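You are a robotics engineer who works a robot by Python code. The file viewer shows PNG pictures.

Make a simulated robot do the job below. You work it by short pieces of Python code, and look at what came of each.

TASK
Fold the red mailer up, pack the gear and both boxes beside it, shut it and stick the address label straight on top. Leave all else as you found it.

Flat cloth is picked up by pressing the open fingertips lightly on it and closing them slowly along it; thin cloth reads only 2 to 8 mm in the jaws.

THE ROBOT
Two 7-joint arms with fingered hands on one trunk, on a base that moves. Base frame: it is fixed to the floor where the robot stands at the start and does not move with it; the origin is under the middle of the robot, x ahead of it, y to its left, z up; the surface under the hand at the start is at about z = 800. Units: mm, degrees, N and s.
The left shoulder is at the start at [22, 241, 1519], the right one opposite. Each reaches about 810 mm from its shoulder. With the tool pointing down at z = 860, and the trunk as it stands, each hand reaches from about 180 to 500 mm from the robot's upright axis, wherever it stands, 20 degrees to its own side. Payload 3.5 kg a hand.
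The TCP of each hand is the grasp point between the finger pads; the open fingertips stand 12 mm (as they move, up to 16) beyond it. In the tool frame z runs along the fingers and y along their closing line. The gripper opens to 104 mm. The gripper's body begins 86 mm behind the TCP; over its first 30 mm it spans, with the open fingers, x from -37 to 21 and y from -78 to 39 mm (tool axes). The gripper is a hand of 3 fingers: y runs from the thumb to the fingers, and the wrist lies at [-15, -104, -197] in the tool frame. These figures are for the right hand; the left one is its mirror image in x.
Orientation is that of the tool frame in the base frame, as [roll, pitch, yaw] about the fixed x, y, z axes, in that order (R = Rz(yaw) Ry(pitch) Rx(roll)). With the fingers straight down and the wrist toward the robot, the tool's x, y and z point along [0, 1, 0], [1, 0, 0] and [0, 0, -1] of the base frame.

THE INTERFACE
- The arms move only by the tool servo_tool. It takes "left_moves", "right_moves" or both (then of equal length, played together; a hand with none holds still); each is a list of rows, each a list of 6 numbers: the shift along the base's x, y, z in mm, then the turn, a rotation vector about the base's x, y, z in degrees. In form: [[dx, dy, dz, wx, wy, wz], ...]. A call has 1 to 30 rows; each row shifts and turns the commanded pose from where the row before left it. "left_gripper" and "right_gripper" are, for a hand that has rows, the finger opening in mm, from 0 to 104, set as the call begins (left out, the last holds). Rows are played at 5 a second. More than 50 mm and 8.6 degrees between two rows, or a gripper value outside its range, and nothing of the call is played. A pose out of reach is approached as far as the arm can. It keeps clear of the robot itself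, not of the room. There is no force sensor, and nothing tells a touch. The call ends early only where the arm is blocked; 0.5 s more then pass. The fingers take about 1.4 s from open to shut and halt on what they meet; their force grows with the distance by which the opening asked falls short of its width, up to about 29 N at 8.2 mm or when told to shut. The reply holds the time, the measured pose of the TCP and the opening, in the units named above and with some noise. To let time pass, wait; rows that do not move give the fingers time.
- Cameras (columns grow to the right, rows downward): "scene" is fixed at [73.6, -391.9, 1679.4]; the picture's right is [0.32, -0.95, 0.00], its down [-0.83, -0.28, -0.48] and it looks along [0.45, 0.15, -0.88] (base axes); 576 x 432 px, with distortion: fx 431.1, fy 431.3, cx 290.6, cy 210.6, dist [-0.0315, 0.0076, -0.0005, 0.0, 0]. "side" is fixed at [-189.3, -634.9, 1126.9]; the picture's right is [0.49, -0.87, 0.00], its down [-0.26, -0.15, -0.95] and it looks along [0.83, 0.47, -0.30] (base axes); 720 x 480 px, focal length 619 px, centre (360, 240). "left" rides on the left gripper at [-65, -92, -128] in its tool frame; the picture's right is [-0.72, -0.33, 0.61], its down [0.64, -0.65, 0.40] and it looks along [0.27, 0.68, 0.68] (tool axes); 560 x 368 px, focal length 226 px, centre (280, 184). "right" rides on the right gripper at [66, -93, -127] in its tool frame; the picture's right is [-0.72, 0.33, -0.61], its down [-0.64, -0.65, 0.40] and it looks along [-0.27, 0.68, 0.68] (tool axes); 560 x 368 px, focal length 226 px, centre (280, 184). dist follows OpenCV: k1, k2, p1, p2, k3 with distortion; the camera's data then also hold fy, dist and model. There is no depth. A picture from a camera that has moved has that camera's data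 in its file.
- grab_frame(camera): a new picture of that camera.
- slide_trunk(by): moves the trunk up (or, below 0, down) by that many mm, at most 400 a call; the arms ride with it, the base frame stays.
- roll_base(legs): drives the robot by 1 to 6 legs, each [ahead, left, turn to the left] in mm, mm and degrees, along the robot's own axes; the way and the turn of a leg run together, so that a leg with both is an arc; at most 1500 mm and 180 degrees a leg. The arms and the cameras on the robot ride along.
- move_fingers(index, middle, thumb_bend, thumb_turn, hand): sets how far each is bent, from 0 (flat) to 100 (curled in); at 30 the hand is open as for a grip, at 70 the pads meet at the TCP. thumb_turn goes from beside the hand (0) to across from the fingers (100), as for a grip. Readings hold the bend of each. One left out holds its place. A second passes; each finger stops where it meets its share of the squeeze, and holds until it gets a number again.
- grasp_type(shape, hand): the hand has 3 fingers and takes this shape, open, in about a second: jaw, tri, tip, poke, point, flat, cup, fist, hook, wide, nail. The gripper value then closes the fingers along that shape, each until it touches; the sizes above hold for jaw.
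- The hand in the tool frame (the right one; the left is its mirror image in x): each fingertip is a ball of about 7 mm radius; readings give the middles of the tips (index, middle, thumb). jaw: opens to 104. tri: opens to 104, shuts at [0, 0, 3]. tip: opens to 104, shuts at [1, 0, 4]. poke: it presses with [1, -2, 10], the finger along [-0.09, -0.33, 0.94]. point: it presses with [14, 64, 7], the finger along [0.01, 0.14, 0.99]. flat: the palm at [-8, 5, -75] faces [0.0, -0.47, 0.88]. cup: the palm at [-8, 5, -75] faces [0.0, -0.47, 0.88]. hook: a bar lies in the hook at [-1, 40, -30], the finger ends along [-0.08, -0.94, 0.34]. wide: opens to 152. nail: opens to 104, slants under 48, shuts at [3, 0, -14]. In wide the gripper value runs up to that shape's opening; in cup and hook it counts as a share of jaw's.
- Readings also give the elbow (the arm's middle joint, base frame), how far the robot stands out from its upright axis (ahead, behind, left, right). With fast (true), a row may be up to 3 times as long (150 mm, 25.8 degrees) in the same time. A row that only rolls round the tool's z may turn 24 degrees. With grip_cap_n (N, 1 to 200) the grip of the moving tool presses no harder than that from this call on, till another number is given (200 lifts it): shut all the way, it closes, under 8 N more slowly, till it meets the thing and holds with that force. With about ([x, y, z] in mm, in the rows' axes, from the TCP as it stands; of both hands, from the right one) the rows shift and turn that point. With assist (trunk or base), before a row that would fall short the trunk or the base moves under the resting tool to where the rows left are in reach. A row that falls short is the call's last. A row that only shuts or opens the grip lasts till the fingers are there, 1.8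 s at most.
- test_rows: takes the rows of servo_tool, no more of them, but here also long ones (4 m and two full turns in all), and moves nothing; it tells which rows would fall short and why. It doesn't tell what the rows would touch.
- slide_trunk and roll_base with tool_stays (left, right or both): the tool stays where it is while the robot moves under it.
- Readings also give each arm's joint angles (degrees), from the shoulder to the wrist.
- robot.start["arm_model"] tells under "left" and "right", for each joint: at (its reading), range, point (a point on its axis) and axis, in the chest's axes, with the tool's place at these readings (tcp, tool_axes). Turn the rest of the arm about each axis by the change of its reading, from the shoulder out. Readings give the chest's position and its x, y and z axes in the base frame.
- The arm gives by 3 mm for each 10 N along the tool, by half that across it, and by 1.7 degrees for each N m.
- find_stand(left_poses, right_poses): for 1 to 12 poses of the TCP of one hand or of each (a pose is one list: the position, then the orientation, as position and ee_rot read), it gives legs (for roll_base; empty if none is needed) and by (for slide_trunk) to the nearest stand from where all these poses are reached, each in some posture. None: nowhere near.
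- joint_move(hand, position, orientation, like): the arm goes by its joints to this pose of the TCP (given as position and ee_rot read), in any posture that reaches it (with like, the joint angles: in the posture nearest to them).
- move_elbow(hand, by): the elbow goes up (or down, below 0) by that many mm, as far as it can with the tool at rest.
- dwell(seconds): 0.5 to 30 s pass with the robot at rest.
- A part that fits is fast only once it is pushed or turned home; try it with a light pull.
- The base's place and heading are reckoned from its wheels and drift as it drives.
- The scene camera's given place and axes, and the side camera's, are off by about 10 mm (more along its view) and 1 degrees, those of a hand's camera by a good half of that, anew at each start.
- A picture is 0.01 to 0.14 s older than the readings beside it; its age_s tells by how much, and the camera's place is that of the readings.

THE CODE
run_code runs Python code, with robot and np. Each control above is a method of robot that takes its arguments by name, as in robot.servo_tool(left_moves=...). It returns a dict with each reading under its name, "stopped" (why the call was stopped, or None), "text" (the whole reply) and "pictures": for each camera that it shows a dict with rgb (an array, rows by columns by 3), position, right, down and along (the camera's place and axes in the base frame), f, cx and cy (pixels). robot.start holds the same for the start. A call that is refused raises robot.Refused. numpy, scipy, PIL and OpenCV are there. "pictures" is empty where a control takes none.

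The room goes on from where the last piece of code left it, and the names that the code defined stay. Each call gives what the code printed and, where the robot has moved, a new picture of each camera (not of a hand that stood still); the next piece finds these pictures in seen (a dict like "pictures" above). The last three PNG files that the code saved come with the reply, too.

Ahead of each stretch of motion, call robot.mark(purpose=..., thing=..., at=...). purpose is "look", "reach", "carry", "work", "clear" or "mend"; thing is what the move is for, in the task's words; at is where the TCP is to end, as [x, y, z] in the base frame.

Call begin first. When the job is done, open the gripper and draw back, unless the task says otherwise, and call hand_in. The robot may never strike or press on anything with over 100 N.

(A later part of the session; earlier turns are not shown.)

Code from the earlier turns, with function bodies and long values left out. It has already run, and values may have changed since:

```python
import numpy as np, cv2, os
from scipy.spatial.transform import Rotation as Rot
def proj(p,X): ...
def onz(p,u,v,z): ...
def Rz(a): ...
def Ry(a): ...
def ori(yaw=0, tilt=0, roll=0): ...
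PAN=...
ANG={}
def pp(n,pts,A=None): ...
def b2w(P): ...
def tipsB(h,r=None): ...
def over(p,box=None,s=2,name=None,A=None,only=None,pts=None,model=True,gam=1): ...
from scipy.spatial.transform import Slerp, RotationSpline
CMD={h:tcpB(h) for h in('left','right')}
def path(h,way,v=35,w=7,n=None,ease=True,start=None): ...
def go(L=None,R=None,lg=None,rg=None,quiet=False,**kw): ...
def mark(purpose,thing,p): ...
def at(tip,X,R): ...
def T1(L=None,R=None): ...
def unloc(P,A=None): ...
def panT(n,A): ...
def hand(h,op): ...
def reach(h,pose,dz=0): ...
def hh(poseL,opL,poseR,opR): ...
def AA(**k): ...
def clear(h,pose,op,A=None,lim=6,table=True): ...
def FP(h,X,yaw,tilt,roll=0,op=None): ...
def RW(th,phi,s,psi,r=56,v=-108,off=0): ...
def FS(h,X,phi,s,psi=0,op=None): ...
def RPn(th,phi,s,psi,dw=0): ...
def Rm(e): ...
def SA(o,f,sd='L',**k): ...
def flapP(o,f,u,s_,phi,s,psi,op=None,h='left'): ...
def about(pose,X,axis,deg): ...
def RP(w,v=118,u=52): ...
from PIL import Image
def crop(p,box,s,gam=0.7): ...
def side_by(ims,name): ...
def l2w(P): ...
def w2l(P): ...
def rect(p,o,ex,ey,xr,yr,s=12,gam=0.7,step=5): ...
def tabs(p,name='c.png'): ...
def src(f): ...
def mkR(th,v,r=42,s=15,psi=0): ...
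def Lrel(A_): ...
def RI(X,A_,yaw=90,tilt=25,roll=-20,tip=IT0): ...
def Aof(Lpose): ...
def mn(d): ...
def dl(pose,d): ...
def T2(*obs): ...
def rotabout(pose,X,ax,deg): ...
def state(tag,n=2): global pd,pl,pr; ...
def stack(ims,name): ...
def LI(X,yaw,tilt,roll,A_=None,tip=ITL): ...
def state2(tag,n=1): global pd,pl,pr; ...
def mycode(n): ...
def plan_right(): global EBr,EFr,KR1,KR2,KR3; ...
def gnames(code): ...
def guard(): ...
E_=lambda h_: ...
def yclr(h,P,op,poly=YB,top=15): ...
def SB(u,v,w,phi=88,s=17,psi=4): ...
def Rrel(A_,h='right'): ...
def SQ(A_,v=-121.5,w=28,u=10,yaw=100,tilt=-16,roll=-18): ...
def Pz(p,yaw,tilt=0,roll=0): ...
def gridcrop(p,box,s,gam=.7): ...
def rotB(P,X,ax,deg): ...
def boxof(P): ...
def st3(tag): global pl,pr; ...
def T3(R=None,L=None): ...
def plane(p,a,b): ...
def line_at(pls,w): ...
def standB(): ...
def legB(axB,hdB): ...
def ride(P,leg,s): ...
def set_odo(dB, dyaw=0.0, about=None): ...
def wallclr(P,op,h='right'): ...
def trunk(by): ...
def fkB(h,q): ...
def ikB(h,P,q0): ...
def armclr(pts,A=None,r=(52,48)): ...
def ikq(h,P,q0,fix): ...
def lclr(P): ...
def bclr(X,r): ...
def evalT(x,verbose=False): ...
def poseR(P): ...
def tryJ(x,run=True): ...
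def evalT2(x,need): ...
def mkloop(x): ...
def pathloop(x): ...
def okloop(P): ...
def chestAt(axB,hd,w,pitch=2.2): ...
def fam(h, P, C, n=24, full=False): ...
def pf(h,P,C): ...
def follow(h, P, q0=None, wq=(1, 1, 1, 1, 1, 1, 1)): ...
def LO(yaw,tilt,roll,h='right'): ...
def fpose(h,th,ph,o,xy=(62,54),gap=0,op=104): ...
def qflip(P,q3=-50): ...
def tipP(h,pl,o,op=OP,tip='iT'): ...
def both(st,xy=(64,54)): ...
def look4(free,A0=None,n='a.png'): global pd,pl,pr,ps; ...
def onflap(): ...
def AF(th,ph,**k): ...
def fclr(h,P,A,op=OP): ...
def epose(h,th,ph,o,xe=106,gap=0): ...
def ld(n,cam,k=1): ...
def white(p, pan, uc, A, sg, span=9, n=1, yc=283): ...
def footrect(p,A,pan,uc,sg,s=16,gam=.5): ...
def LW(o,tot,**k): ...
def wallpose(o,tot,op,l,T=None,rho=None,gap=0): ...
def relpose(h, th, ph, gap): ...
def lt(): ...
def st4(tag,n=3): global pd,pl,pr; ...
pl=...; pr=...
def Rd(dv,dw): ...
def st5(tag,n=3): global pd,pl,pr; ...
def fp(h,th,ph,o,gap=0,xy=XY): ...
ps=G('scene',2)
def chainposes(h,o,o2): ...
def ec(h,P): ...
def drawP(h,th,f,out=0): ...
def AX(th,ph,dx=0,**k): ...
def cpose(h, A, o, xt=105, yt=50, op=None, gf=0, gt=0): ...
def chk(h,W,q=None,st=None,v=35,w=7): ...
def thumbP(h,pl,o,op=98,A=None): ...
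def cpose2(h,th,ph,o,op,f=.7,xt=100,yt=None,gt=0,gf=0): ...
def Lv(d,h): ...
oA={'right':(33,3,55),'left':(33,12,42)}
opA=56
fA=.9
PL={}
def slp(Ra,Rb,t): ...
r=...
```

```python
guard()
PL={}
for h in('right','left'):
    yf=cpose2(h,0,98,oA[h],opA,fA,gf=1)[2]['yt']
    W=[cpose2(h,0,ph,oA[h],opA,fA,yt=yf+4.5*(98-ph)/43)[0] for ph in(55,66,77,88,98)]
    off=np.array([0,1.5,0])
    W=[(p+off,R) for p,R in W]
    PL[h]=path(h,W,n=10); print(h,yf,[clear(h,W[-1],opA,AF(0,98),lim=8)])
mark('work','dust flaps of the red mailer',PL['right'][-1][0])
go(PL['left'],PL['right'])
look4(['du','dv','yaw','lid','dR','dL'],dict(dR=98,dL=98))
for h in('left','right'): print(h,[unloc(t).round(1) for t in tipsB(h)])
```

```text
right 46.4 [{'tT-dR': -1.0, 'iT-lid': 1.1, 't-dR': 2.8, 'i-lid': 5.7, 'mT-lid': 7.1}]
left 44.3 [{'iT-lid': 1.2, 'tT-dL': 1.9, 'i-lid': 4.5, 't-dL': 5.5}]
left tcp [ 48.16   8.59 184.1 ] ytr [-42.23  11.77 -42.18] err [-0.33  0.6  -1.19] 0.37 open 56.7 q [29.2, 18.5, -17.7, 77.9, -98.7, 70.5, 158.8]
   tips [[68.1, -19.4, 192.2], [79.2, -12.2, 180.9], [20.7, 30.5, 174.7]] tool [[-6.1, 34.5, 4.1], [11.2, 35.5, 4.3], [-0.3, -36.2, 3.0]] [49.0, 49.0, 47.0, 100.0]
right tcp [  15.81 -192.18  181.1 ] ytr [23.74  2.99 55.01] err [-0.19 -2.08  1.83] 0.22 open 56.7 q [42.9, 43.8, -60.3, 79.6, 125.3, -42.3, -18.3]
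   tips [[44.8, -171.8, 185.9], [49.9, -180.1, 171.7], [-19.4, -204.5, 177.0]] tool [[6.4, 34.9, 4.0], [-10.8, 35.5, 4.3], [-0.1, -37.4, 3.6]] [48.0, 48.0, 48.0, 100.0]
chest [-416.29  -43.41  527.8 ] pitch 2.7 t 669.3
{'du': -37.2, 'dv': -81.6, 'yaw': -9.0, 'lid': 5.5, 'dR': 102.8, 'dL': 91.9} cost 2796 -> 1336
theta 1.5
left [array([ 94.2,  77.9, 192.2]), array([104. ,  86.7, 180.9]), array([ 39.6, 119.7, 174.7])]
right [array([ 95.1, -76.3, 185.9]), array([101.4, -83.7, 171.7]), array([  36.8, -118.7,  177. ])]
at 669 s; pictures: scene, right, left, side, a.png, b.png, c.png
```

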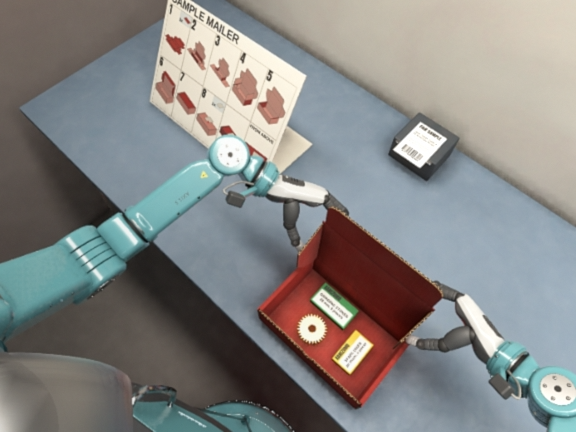

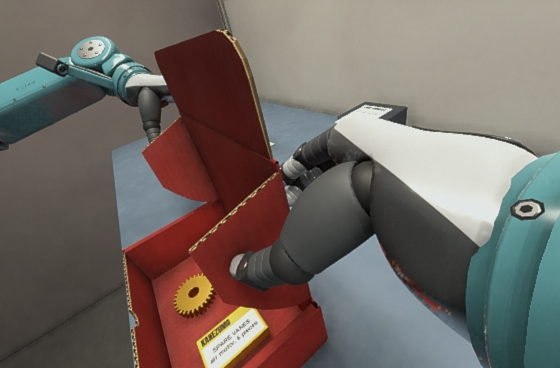

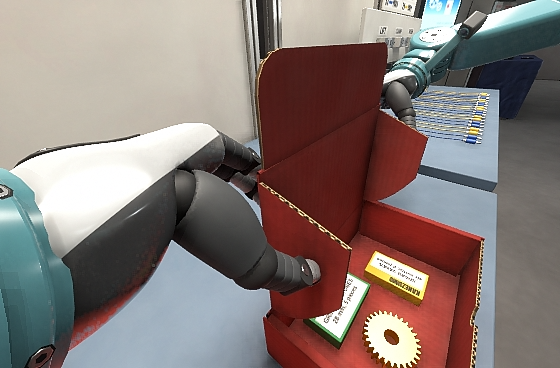

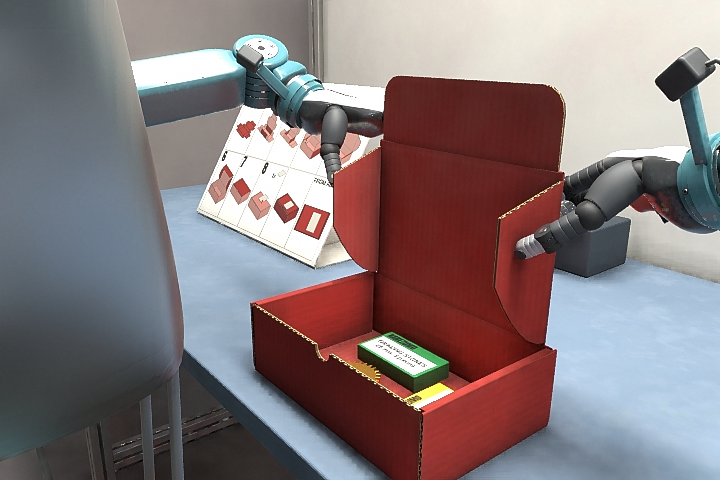

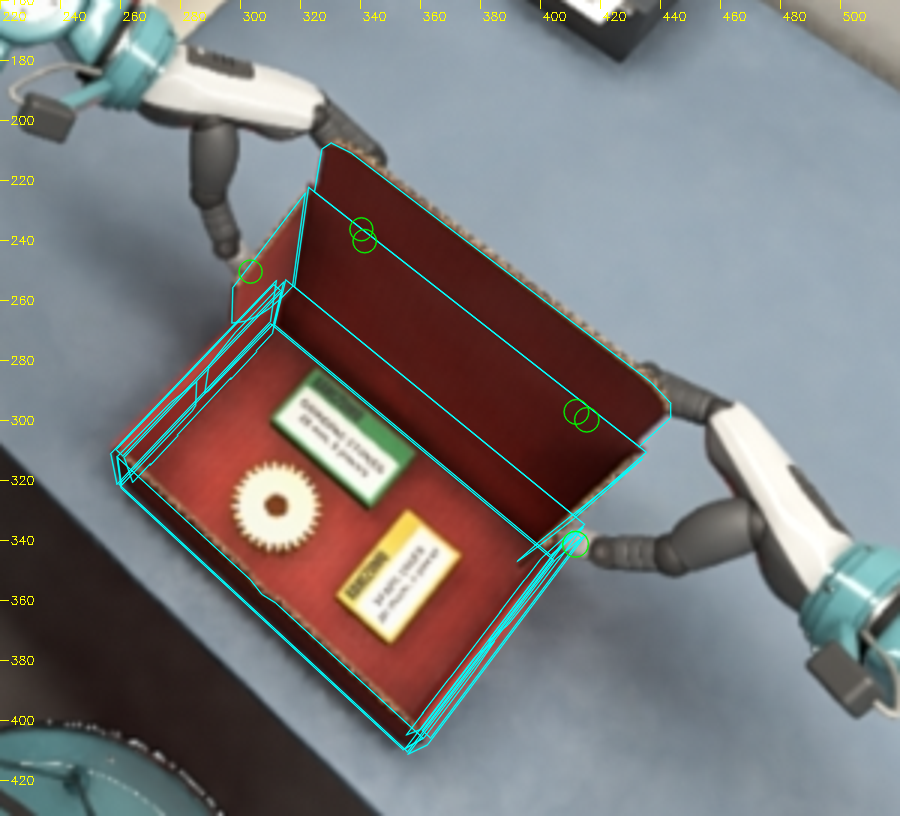

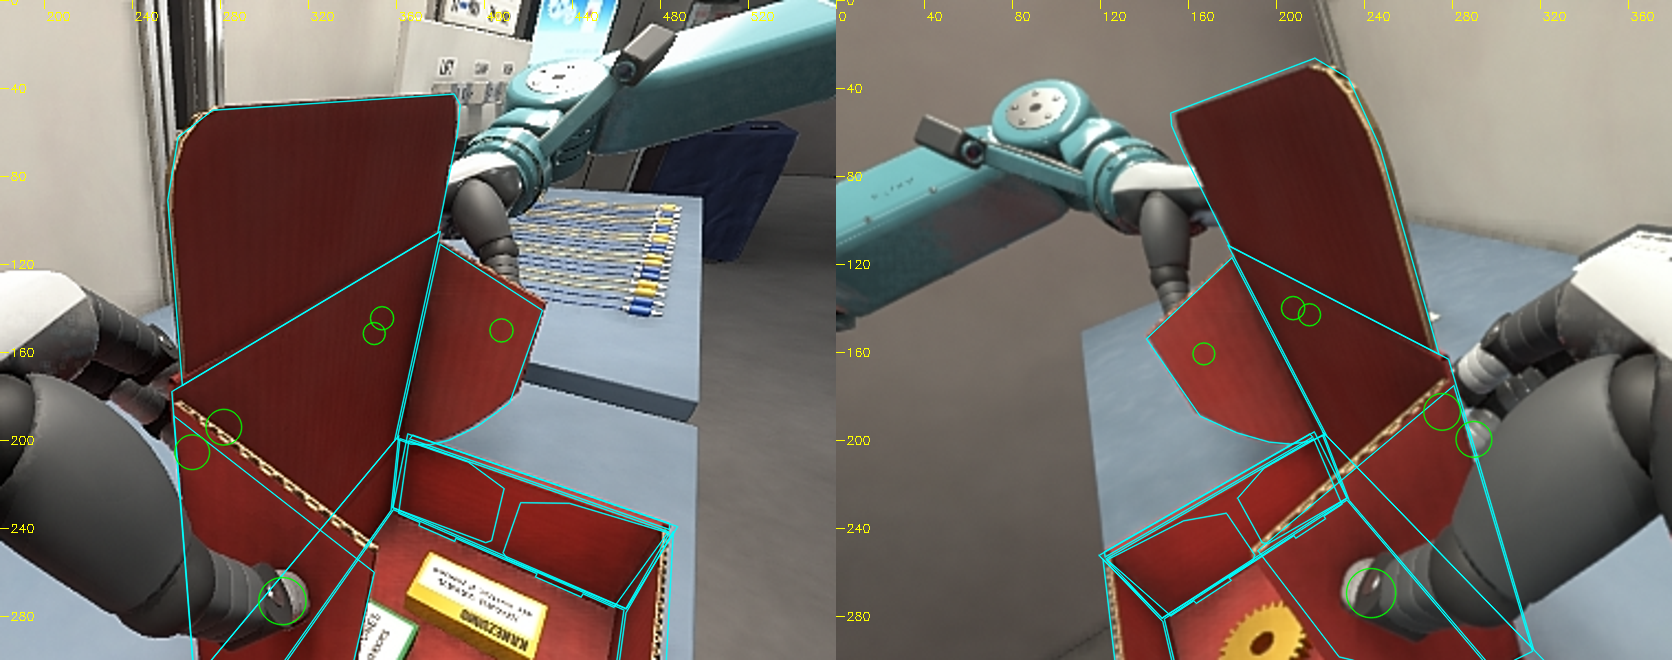

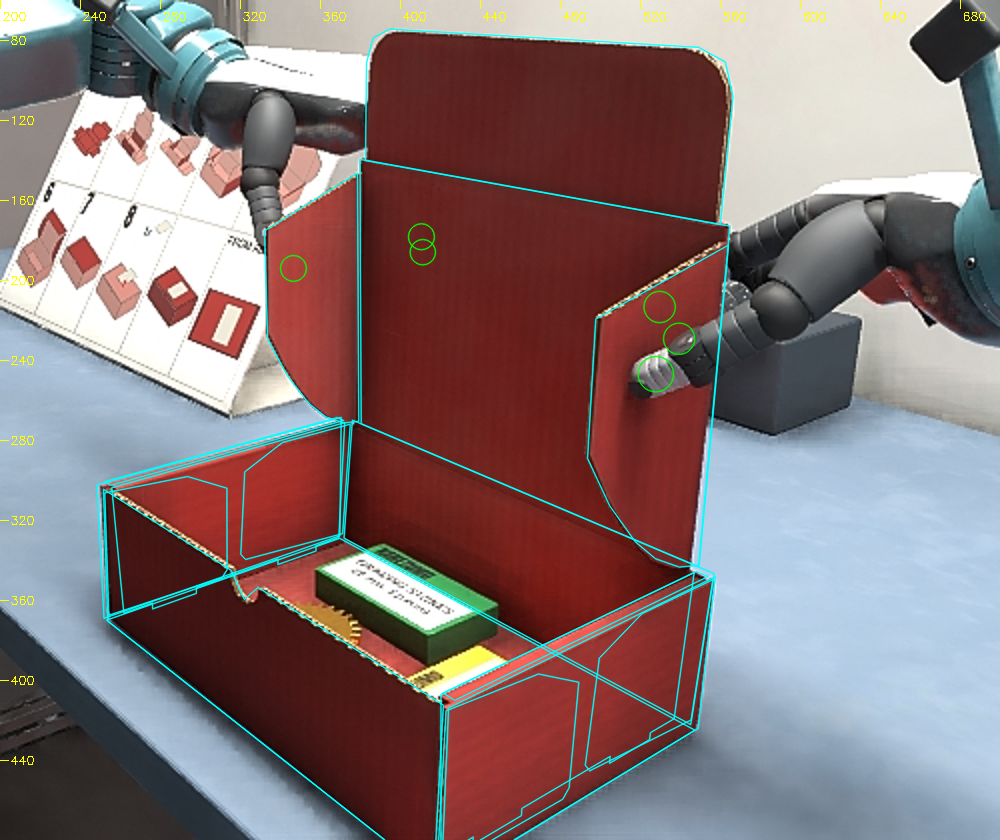

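```python
guard()
def lidrot(P,dth,dx=0,din=0,h='right',th0=None,f=1):
    A=ANG if th0 is None else AF(th0,90)
    Rl,tl=panT('lid',A); c=Rl@np.array([155,0,0.])+tl; ax=Rz(ANG['yaw'])@np.array([0,-1.,0])
    Q=Rot.from_rotvec(ax*np.radians(dth)).as_matrix(); Qf=Rot.from_rotvec(ax*np.radians(dth*f)).as_matrix()
    p=c+Q@(P[0]+Rl[:,0]*dx+Lv((0,din,0),h)-c)
    return (p,Qf@P[1])
for h in('right','left'):
    din=3.5 if h=='left' else 0
    W=[lidrot(CMD[h],d,dx=-d*.08,din=din,h=h) for d in(2,9,16,23)]
    PL[h]=path(h,W,n=9)
    print(h,clear(h,W[-1],opA,AF(24,99),lim=8),chk(h,[W[-1]]))
mark('work','lid of the red mailer',PL['right'][-1][0])
go(PL['left'],PL['right'])
look4(['du','dv','yaw','lid','dR','dL'],dict(dR=100,dL=97,lid=28))
for h in('left','right'): print(h,[unloc(t).round(1) for t in tipsB(h)])
```

```text
right {'tT-dR': -0.3, 'iT-lid': 3.4, 't-dR': 3.5} [([26, 48, -51, 95, 124, -28, -42], 'e', 0.0, 'dq', 7, 'q6', 28)]
left {'tT-dL': -1.4, 't-dL': 2.2, 'iT-lid': 3.6, 'i-lid': 7.0} [([11, 19, -12, 94, -96, 59, 136], 'e', 0.0, 'dq', 7, 'q6', 59)]
left tcp [  7.76  10.78 168.8 ] ytr [-47.15  30.85 -27.68] err [ 0.06 -0.14  0.01] 0.22 open 56.3 q [11.3, 19.4, -12.2, 93.8, -95.2, 58.3, 135.7]
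   tips [[23.5, -17.0, 186.6], [37.4, -9.6, 179.3], [-14.1, 31.6, 146.9]] tool [[-6.2, 35.8, 4.0], [11.2, 35.5, 4.3], [-0.1, -37.1, 3.8]] [48.0, 49.0, 49.0, 100.0]
right tcp [ -22.41 -184.94  164.2 ] ytr [26.77 22.1  41.87] err [-0.57 -0.84  1.37] 0.15 open 56.5 q [26.0, 48.3, -51.0, 94.6, 124.6, -28.0, -42.6]
   tips [[2.7, -164.0, 178.5], [12.8, -173.0, 167.9], [-53.5, -198.0, 147.6]] tool [[6.4, 34.9, 4.0], [-10.8, 35.5, 4.3], [-0.1, -37.4, 3.6]] [48.0, 48.0, 49.0, 100.0]
chest [-416.21  -43.29  527.5 ] pitch 2.8 t 671.7
{'du': -37.8, 'dv': -81.7, 'yaw': -8.7, 'lid': 24.8, 'dR': 102.9, 'dL': 97.2} cost 5327 -> 2028
theta 20.8
left [array([ 50.7,  73.3, 186.6]), array([ 63.4,  82.7, 179.3]), array([  6.2, 115.6, 146.9])]
right [array([ 52.5, -75.2, 178.5]), array([ 63.8, -82.5, 167.9]), array([   2.1, -117.3,  147.6])]
at 672 s; pictures: scene, right, left, side, a.png, b.png, c.png
```

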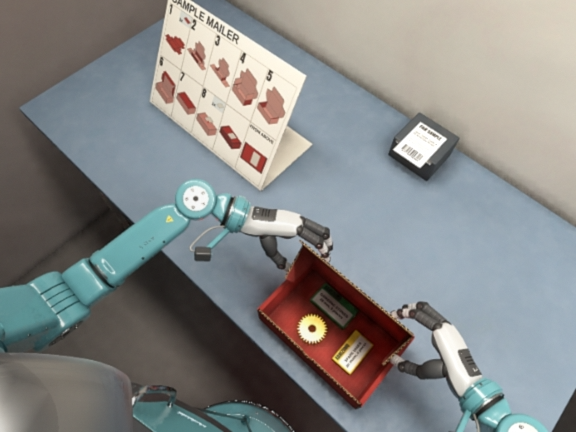

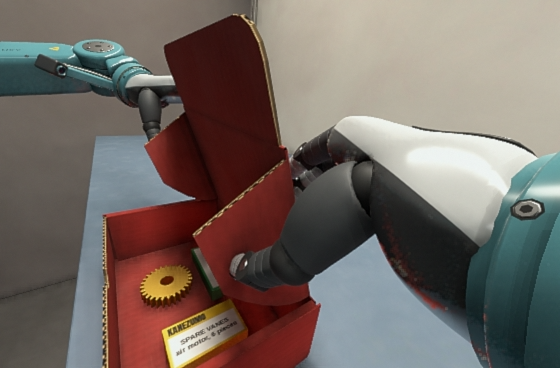

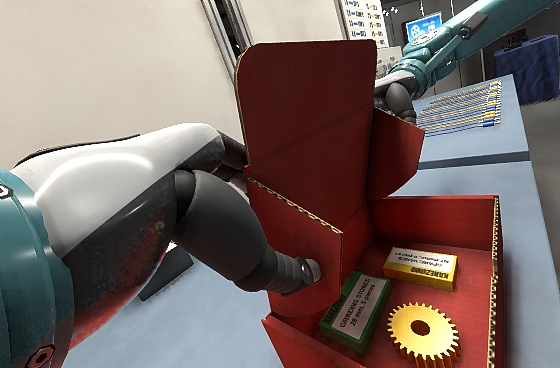

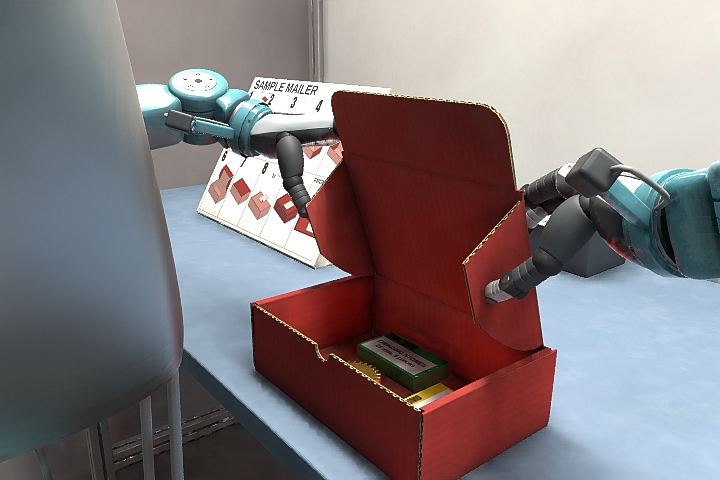

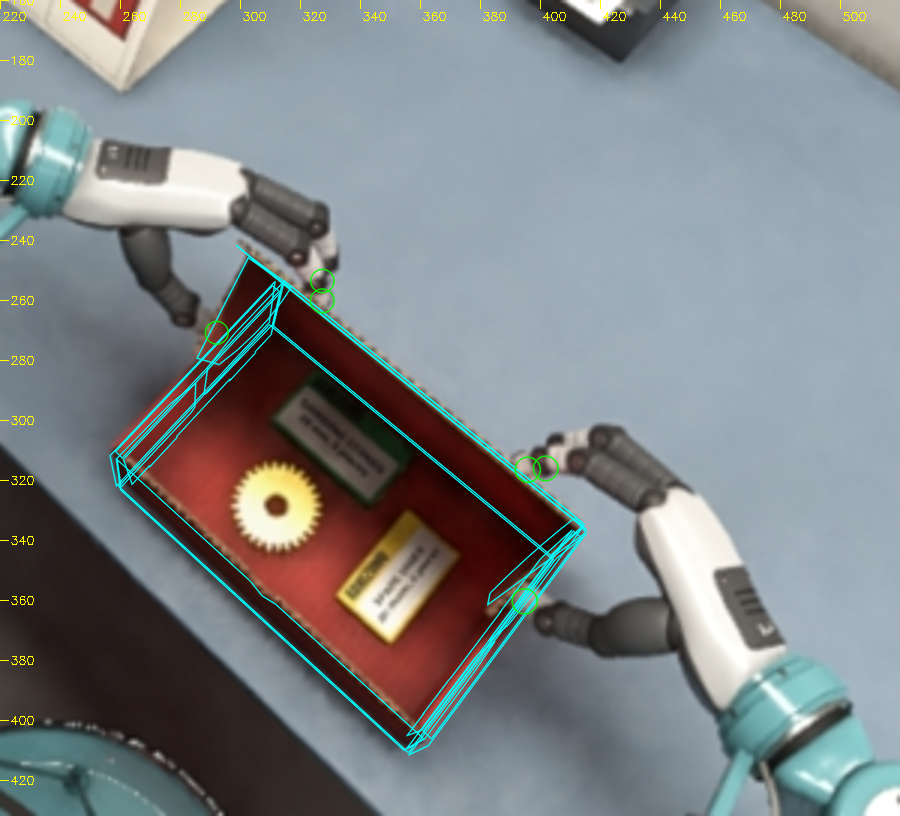

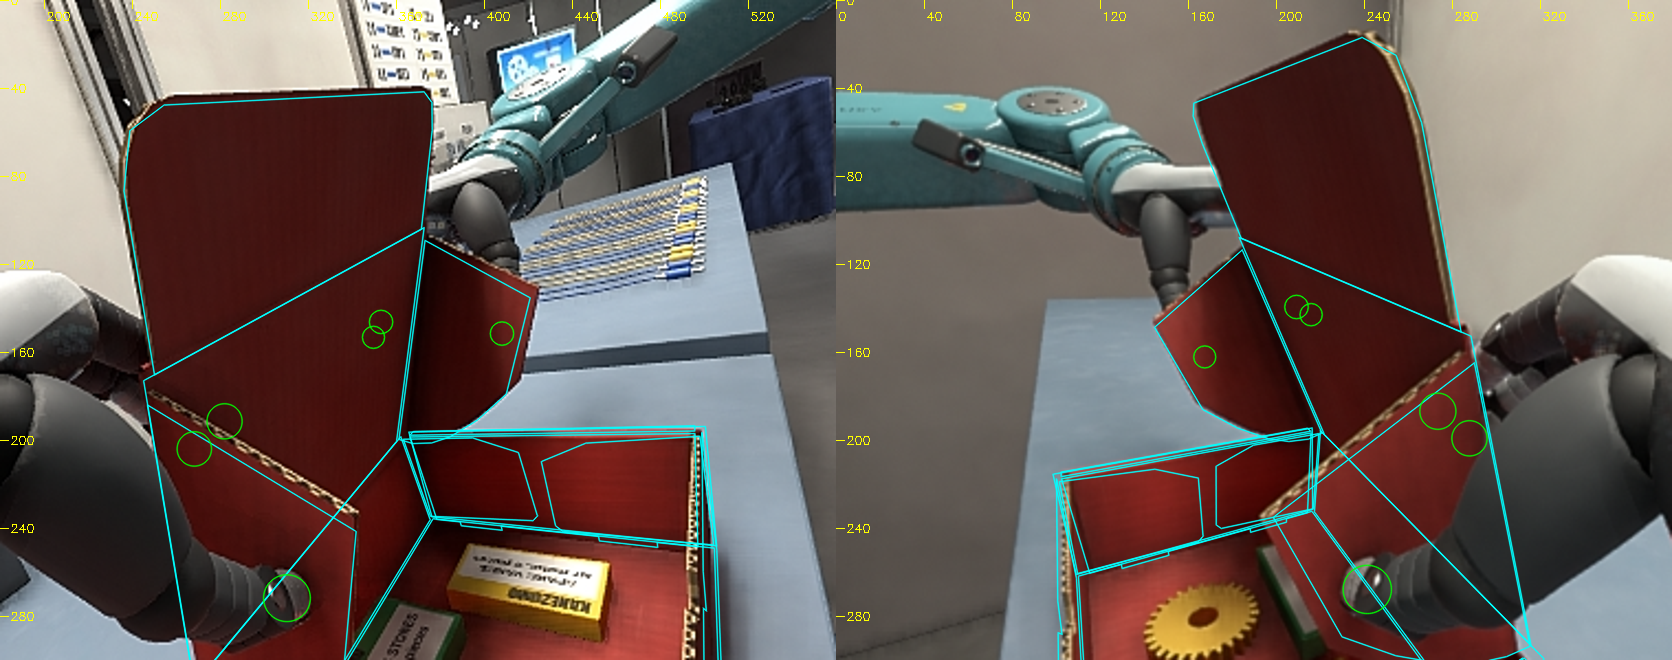

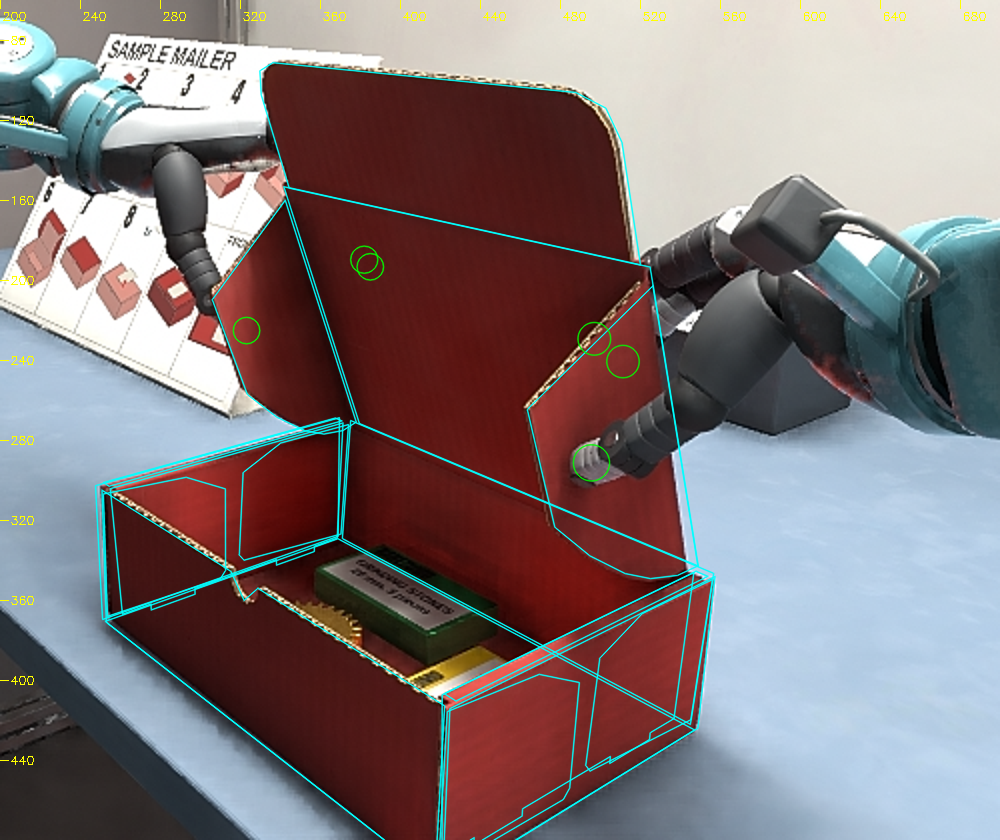

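```python
guard()
for h in('right','left'):
    for d in(10,20,26,31,35):
        P=lidrot(CMD[h],d,dx=-d*.06,h=h,f=.75)
        print(h,d,unloc(P[0]+P[1]@hand(h,opA)['tT'][0,:3]).round(),clear(h,P,opA,AF(23+d,99),lim=14),chk(h,[P]))
```

```text
right 10 [  -8. -116.  133.] {'tT-dR': -0.2, 'iT-lid': 1.8, 't-dR': 3.6, 'i-lid': 6.6, 'mT-lid': 7.1, 'm-lid': 11.9} [([18, 47, -45, 97, 125, -26, -54], 'e', 0.0, 'dq', 6, 'q6', 26)]
right 20 [ -17. -116.  116.] {'tT-dR': -0.2, 'iT-lid': 1.9, 't-dR': 3.6, 'mT-lid': 6.5, 'i-lid': 6.8, 'm-lid': 11.5} [([10, 44, -38, 97, 127, -27, -68], 'e', 0.0, 'dq', 9, 'q6', 26)]
right 26 [ -21. -116.  105.] {'tT-dR': -0.2, 'iT-lid': 1.9, 't-dR': 3.6, 'mT-lid': 6.2, 'i-lid': 6.9, 'm-lid': 11.2} [([6, 41, -34, 96, 127, -29, -76], 'e', 0.0, 'dq', 12, 'q6', 27)]
right 31 [ -23. -116.   96.] {'tT-dR': -0.2, 'iT-lid': 1.9, 't-dR': 3.6, 'mT-lid': 5.8, 'i-lid': 6.9, 'tT-sR': 10.6, 'm-lid': 10.9, 'tT-iR': 10.9, 't-sR': 13.1, 'tT-oR': 13.3, 't-iR': 13.5} [([2, 38, -31, 95, 128, -31, -83], 'e', 0.0, 'dq', 11, 'q6', 27)]
right 35 [ -25. -116.   88.] {'tT-dR': -0.2, 'iT-lid': 1.8, 'tT-sR': 3.4, 't-dR': 3.5, 'tT-iR': 3.6, 't-sR': 5.5, 'mT-lid': 5.5, 't-iR': 5.9, 'i-lid': 7.0, 't-oR': 7.0, 'tT-oR': 7.3, 'm-lid': 10.7, 'tT-eFR': 12.6} [([0, 36, -28, 94, 129, -33, -89], 'e', 0.0, 'dq', 12, 'q6', 27)]
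left 10 [ -5. 116. 134.] {'tT-dL': -1.0, 't-dL': 2.6, 'iT-lid': 2.8, 'i-lid': 6.3, 'mT-lid': 11.2} [([6, 18, -10, 96, -92, 56, 124], 'e', 0.0, 'dq', 6, 'q6', 56)]
left 20 [-15. 116. 117.] {'tT-dL': -0.9, 't-dL': 2.6, 'iT-lid': 3.0, 'i-lid': 6.8, 'mT-lid': 10.9} [([1, 16, -7, 95, -87, 56, 110], 'e', 0.0, 'dq', 9, 'q6', 56)]
left 26 [-19. 116. 107.] {'tT-dL': -0.9, 't-dL': 2.6, 'iT-lid': 3.1, 'i-lid': 7.0, 'mT-lid': 10.7} [([-1, 14, -6, 94, -84, 56, 100], 'e', 0.0, 'dq', 13, 'q6', 56)]
left 31 [-21. 116.  98.] {'tT-dL': -0.9, 't-dL': 2.7, 'iT-lid': 3.2, 'i-lid': 7.2, 'mT-lid': 10.5, 'tT-sL': 12.2, 'tT-iL': 12.5} [([-2, 13, -4, 92, -82, 57, 93], 'e', 0.0, 'dq', 12, 'q6', 56)]
left 35 [-23. 116.  90.] {'tT-dL': -0.8, 't-dL': 2.7, 'iT-lid': 3.2, 'tT-sL': 5.1, 'tT-iL': 5.3, 't-sL': 6.7, 't-iL': 7.1, 'i-lid': 7.3, 't-oL': 8.4, 'tT-oL': 8.7, 'mT-lid': 10.3} [([-3, 11, -3, 90, -80, 59, 86], 'e', 0.0, 'dq', 13, 'q6', 56)]
at 672 s; pictures: none, as the robot has not moved
```

```python
guard()
print(src(onz)); 
def topv(p,w,s=3):
    U,V=np.meshgrid(np.arange(100,-100,-1/s),np.arange(140,-140,-1/s),indexing='ij')
    R_,t_=panT('base',ANG); X=np.stack([U,V,np.full_like(U,w)],-1).reshape(-1,3)@R_.T+t_
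    return X,U.shape
print(src(over))
```

```text
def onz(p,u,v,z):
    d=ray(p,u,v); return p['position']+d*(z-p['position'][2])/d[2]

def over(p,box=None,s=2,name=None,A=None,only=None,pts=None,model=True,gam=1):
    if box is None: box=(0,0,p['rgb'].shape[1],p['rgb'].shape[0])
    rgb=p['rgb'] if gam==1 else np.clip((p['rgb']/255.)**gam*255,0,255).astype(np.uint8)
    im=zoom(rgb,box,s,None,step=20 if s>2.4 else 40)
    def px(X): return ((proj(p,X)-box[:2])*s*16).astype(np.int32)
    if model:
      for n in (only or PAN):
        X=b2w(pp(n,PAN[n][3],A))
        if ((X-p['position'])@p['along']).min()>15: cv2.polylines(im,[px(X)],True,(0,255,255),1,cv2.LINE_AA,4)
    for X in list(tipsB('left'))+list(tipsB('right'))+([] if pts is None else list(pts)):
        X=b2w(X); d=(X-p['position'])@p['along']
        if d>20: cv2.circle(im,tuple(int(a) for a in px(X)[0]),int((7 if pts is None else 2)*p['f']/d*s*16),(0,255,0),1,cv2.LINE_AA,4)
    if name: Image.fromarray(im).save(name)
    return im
at 672 s; pictures: none, as the robot has not moved
```

```python
guard()
def topv(p,w,s=2.5,ur=(100,-100),vr=(140,-140),grid=True):
    U,V=np.meshgrid(np.arange(ur[0],ur[1],-1/s),np.arange(vr[0],vr[1],-1/s),indexing='ij')
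    R_,t_=panT('base',ANG); X=np.stack([U,V,np.full_like(U,w)],-1).reshape(-1,3)@R_.T+t_
    q=proj(p,b2w(X)).reshape(U.shape+(2,)).astype(np.float32)
    im=cv2.remap(np.ascontiguousarray(p['rgb']),q[...,0],q[...,1],cv2.INTER_CUBIC)
    im=np.clip((im/255.)**.7*255,0,255).astype(np.uint8)
    f=lambda u,v:(int((vr[0]-v)*s),int((ur[0]-u)*s))
    if grid: cv2.rectangle(im,f(78,116),f(-78,-116),(0,255,255),1)
    return im
side_by([Image.fromarray(topv(ps,18)),Image.fromarray(topv(pl,18))],'a.png')
side_by([Image.fromarray(topv(pr,18)),Image.fromarray(topv(pl,12))],'b.png')
```

```text
at 672 s; pictures: a.png, b.png
```

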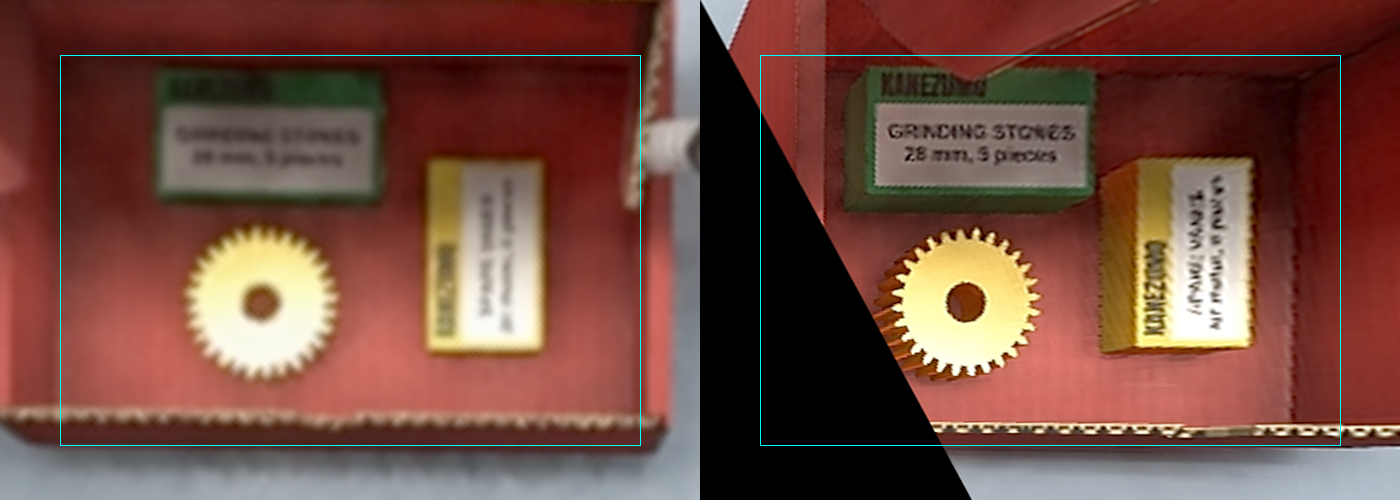

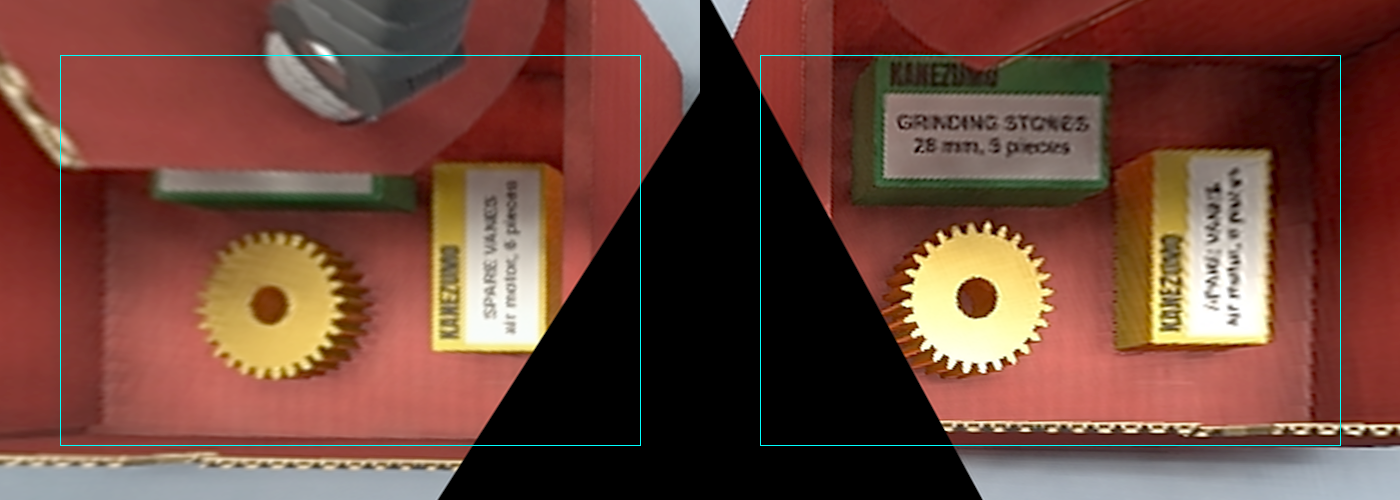

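```python
guard()
for h in('right','left'):
    W=[lidrot(CMD[h],d,dx=-d*.06,h=h,f=.75,din=-1.5*(d/32)**2) for d in(8,16,24,32)]
    PL[h]=path(h,W,n=10)
mark('work','lid of the red mailer',PL['right'][-1][0])
go(PL['left'],PL['right'])
look4(['du','dv','yaw','lid'],dict(dR=98,dL=96,lid=58))
for h in('left','right'): print(h,[unloc(t).round(1) for t in tipsB(h)])
```

```text
left tcp [-32.87  17.34 124.3 ] ytr [-61.62  47.78  -5.36] err [-2.1  -1.    0.04] 0.14 open 55.9 q [-2.5, 13.3, -5.0, 91.3, -79.8, 56.7, 90.6]
   tips [[-26.3, -8.5, 147.0], [-10.2, -2.0, 147.0], [-43.2, 36.4, 94.9]] tool [[-6.1, 34.2, 4.5], [11.2, 35.5, 4.3], [0.3, -36.3, 3.7]] [49.0, 49.0, 47.0, 100.0]
right tcp [ -59.42 -180.6   119.4 ] ytr [36.38 40.86 23.84] err [-1.72 -0.49 -0.02] 0.4 open 56.9 q [1.7, 37.7, -30.1, 94.5, 129.5, -31.8, -85.9]
   tips [[-42.0, -158.5, 141.4], [-28.6, -168.0, 136.3], [-80.4, -195.2, 93.6]] tool [[6.4, 34.9, 4.0], [-10.8, 35.5, 4.3], [-0.5, -36.2, 2.8]] [48.0, 48.0, 47.0, 100.0]
chest [-416.19  -43.38  527.9 ] pitch 2.8 t 674.3
{'du': -41.2, 'dv': -81.5, 'yaw': -9.5, 'lid': 56.4} cost 1306 -> 869
theta 52.4
left [array([  2.7,  74.5, 147. ]), array([ 17.5,  83.6, 147. ]), array([-21.3, 116. ,  94.9])]
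right [array([ 11.9, -76. , 141.4]), array([ 26.7, -83.2, 136.3]), array([ -19.9, -118.6,   93.6])]
at 674 s; pictures: scene, right, left, side, a.png, b.png, c.png
```

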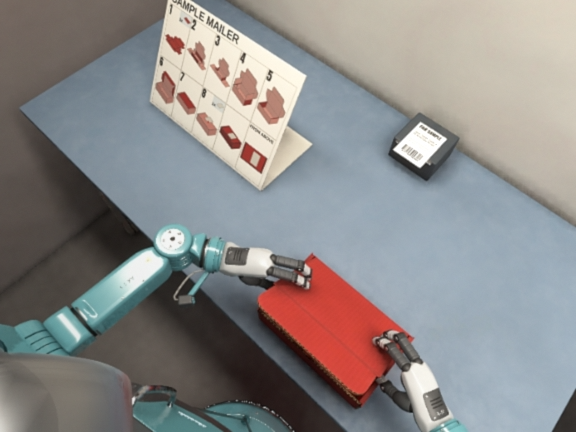

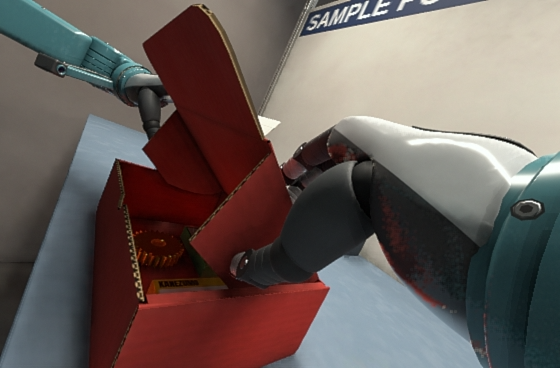

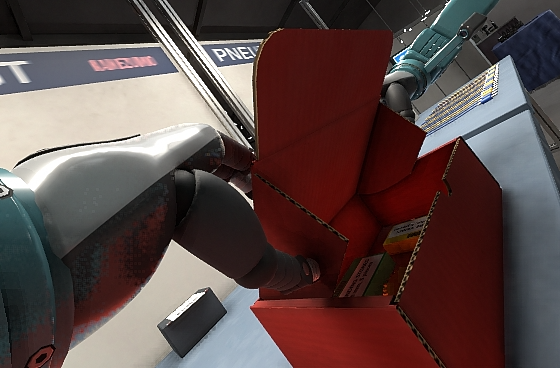

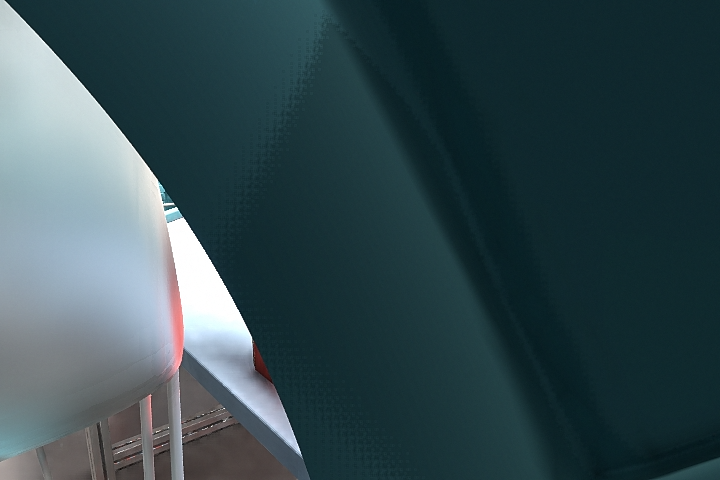

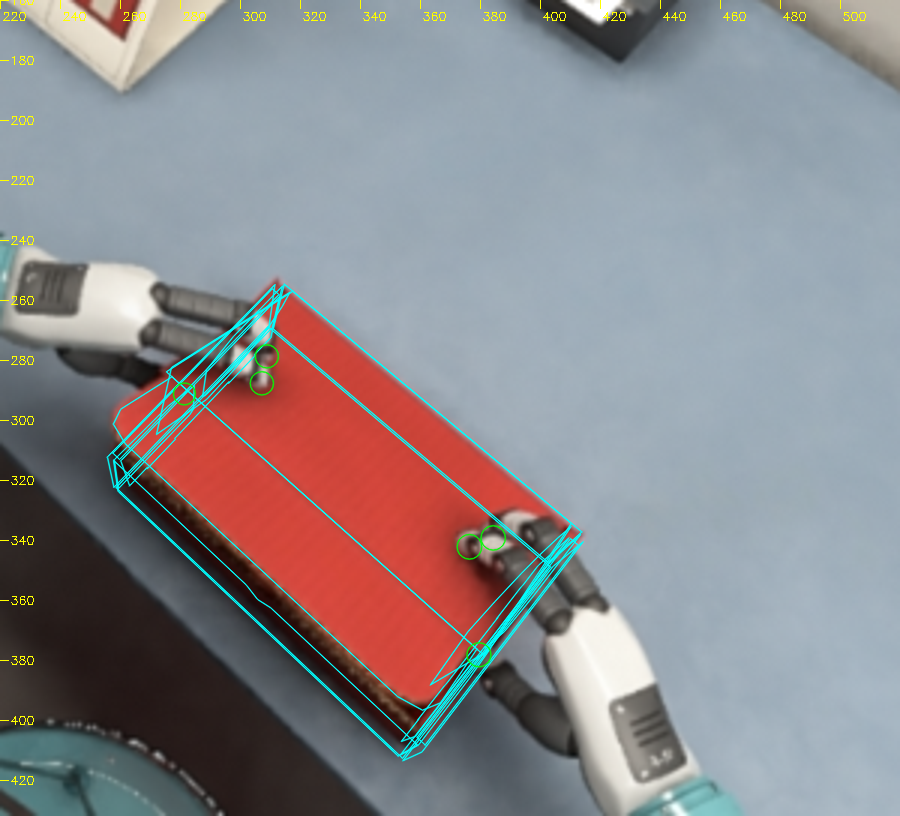

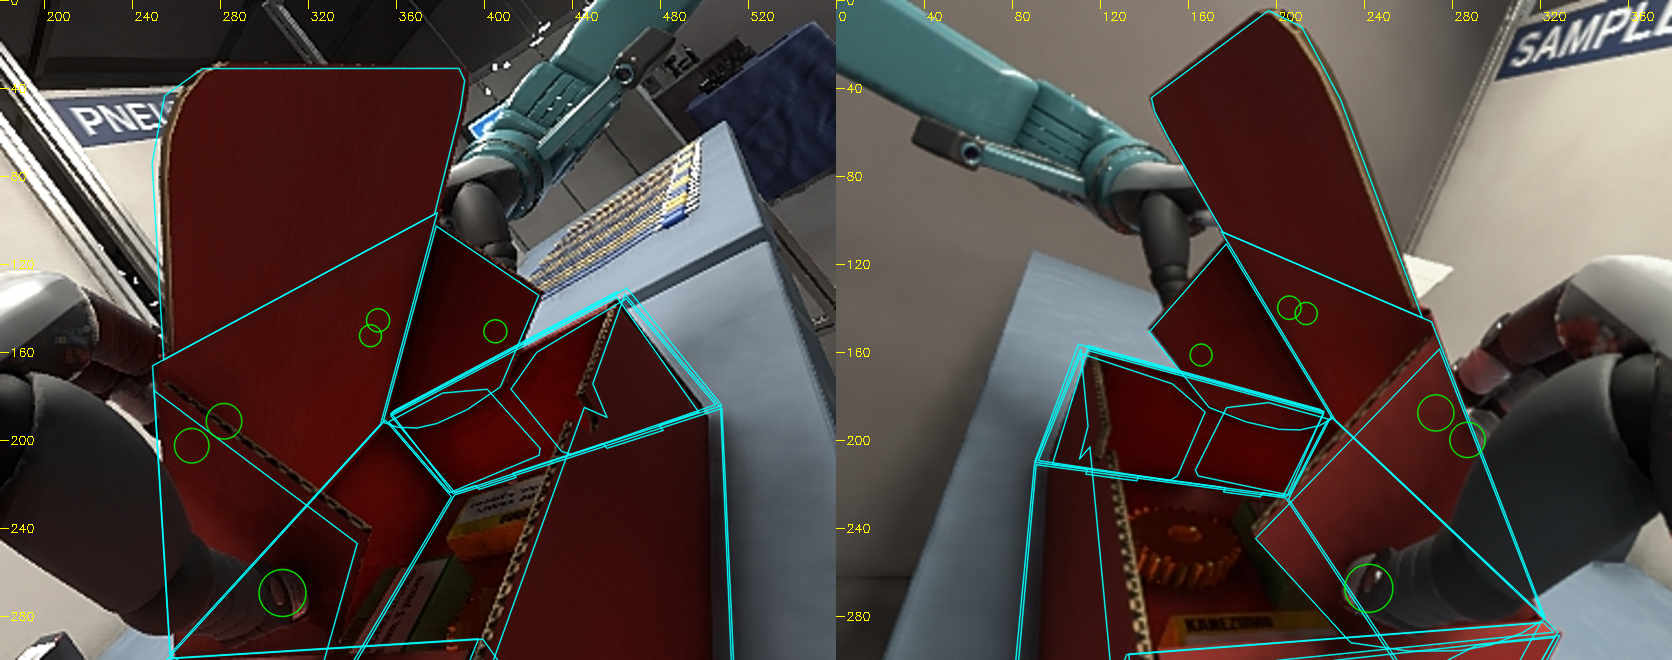

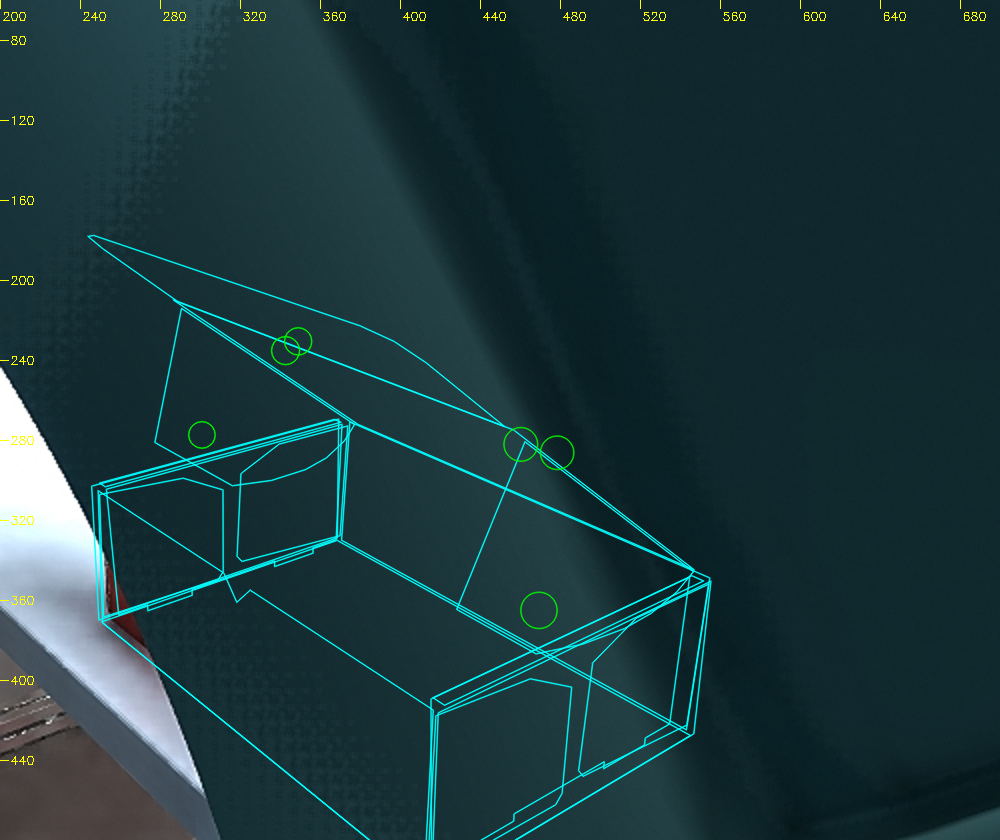

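```python
guard()
ANG.update(du=-37.5,dv=-81.7,yaw=-8.9,lid=58,dR=98,dL=94)
def AT(th,ta): return AA(lid=th+90-ANG['B'],tuck=ta,dR=91,dL=91)
def tpose(th,ta,s,v,o,op=98,h='left',tip='tT',gap=0,A=None):
    A=AT(th,ta) if A is None else A; Rt,tt=panT('tuck',A)
    return at(hand(h,op)[tip][0,:3],Rt@np.array([309.5+s,v,.6-8.4-gap])+tt,LO(*o,h)),A
def sroll(th,ta,s0=60,a0=54): return s0-7*np.radians(th+ta-a0)
TP=[(54,0),(55,20),(55,40),(56,60),(57,80),(58,95),(59,104),(64,102),(68,99)]
res=[]
for yaw in(55,65,75,85):
  for tilt in(25,33,41,48):
    for roll in(-15,-5,5):
        o=(yaw,tilt,roll); m=(99,)
        for th,ta in TP:
            P,A=tpose(th,ta,sroll(th,ta),70,o)
            c={k:v for k,v in clear('left',P,98,A,lim=30).items() if k not in('tT-tuck','tT-F','t-F')}
            c['t-tuck']=c.get('t-tuck',30)+5
            k=min(c,key=c.get)
            if c[k]<m[0]: m=(round(c[k],1),k,th,ta)
        cam=P[0]+P[1]@np.array([-68,-98,-132.]); wr=P[0]+P[1]@np.array([15,-104,-197.])
        res.append((m,o,cam.round().tolist(),wr.round().tolist()))
for r in sorted(res,key=lambda r:-r[0][0])[:16]: print(r)
for th,ta in TP:
    A=AT(th,ta); print(th,ta,round(sroll(th,ta)),unloc(pp('tuck',[[309.5,0,0]],A)[0]).round(),unloc(pp('tuck',[[379,0,0]],A)[0]).round(), unloc(tpose(th,ta,sroll(th,ta),70,o)[0][0]+LO(*o,'left')@hand('left',98)['tT'][0,:3]).round())
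print(PAN['F'],unloc(pp('F',[PAN['F'][3][2]+(0,)])[0]))
```

```text
((8.0, 't-tuck', 54, 0), (55, 33, -5), [-220.0, 58.0, 176.0], [-170.0, 132.0, 233.0])
((8.0, 't-tuck', 68, 99), (65, 33, -5), [-208.0, 77.0, 176.0], [-146.0, 141.0, 233.0])
((7.9, 'iT-lid', 68, 99), (55, 25, -5), [-214.0, 46.0, 189.0], [-161.0, 112.0, 252.0])
((7.9, 't-tuck', 54, 0), (85, 33, -15), [-196.0, 102.0, 163.0], [-130.0, 148.0, 230.0])
((7.8, 't-tuck', 68, 99), (55, 41, 5), [-207.0, 85.0, 169.0], [-146.0, 162.0, 209.0])
((7.7, 't-tuck', 54, 0), (75, 33, -15), [-213.0, 84.0, 163.0], [-155.0, 141.0, 230.0])
((7.7, 't-tuck', 68, 99), (75, 41, -5), [-194.0, 105.0, 160.0], [-123.0, 165.0, 211.0])
((7.6, 't-tuck', 54, 0), (65, 41, -5), [-211.0, 88.0, 160.0], [-151.0, 159.0, 211.0])
((7.6, 't-tuck', 68, 99), (75, 33, -5), [-193.0, 94.0, 176.0], [-121.0, 147.0, 233.0])
((7.5, 't-tuck', 68, 99), (55, 33, 5), [-202.0, 74.0, 186.0], [-138.0, 146.0, 231.0])
((7.5, 't-tuck', 54, 0), (65, 33, -15), [-226.0, 63.0, 163.0], [-179.0, 130.0, 230.0])
((7.5, 't-tuck', 54, 0), (75, 48, -5), [-195.0, 113.0, 146.0], [-124.0, 178.0, 190.0])
((7.5, 't-tuck', 54, 0), (85, 41, -15), [-196.0, 111.0, 149.0], [-129.0, 166.0, 208.0])
((7.4, 't-tuck', 54, 0), (55, 41, -5), [-225.0, 68.0, 160.0], [-178.0, 148.0, 211.0])
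((7.4, 't-tuck', 68, 99), (65, 48, 5), [-193.0, 110.0, 154.0], [-121.0, 180.0, 188.0])
((7.3, 'iT-lid', 68, 99), (55, 25, -15), [-230.0, 31.0, 175.0], [-191.0, 96.0, 249.0])
54 0 60 [-39.   0. 167.] [-95.   0. 208.] [-83.  70. 209.]
55 20 57 [-41.  -0. 165.] [-108.    0.  183.] [-95.  70. 188.]
55 40 55 [-41.   0. 165.] [-111.    0.  159.] [-97.  70. 168.]
56 60 52 [-43.  -0. 163.] [-106.    0.  133.] [-94.  70. 147.]
57 80 50 [-45.   0. 161.] [-92.   0. 110.] [-85.  70. 130.]
58 95 48 [-47.   0. 158.] [-78.  -0.  96.] [-75.  70. 119.]
59 104 47 [-48.   0. 156.] [-68.   0.  89.] [-69.  70. 113.]
64 102 46 [-55.   0. 144.] [-71.  -0.  76.] [-73.  70. 101.]
68 99 46 [-59.   0. 134.] [-75.   0.  66.] [-77.  70.  91.]
('base', (-80, 0), (0, 1, 0), [(-80, -123.5), (-155, -123.5), (-155, -10), (-145, 0), (-155, 10), (-155, 123.5), (-80, 123.5)]) [-79.6  -10.    76.01]
at 674 s; pictures: none, as the robot has not moved
```

```python
guard()
oT=(66,35,-3); vT=48
def stoppose(o,op,v,w,tip='tT',gap=0):
    R=LO(*o,'right'); S=hand('right',op); Rb,tb=panT('B',ANG)
    return at(S[tip][0,:3],Rb@np.array([80+w,v,.6-8.4-gap])+tb,R)
res=[]
LPs=[tpose(th,ta,sroll(th,ta),vT,oT)[0] for th,ta in TP[::2]]
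for op in(20,56,90):
 for yaw in(35,50,65,80):
  for tilt in(0,10,20,30):
    for roll in(10,20,30,40):
        o=(yaw,tilt,roll); P=stoppose(o,op,-10,56)
        c=clear('right',P,op,AT(45,0),lim=30); c.pop('tT-B'); c['t-B']=c.get('t-B',30)+3
        k=min(c,key=c.get); r=reach('right',P)
        if c[k]>4 and r<565:
            res.append((round(r),op,o,k,c[k],min(hh(L_,98,P,op)[1] for L_ in LPs)))
for r in sorted(res)[:25]:
    P=stoppose(r[2],r[1],-10,56)
    print(r,chk('right',[(P[0]+[0,0,80],P[1]),P])[-1])
```

```text
at 674 s; pictures: none, as the robot has not moved
```

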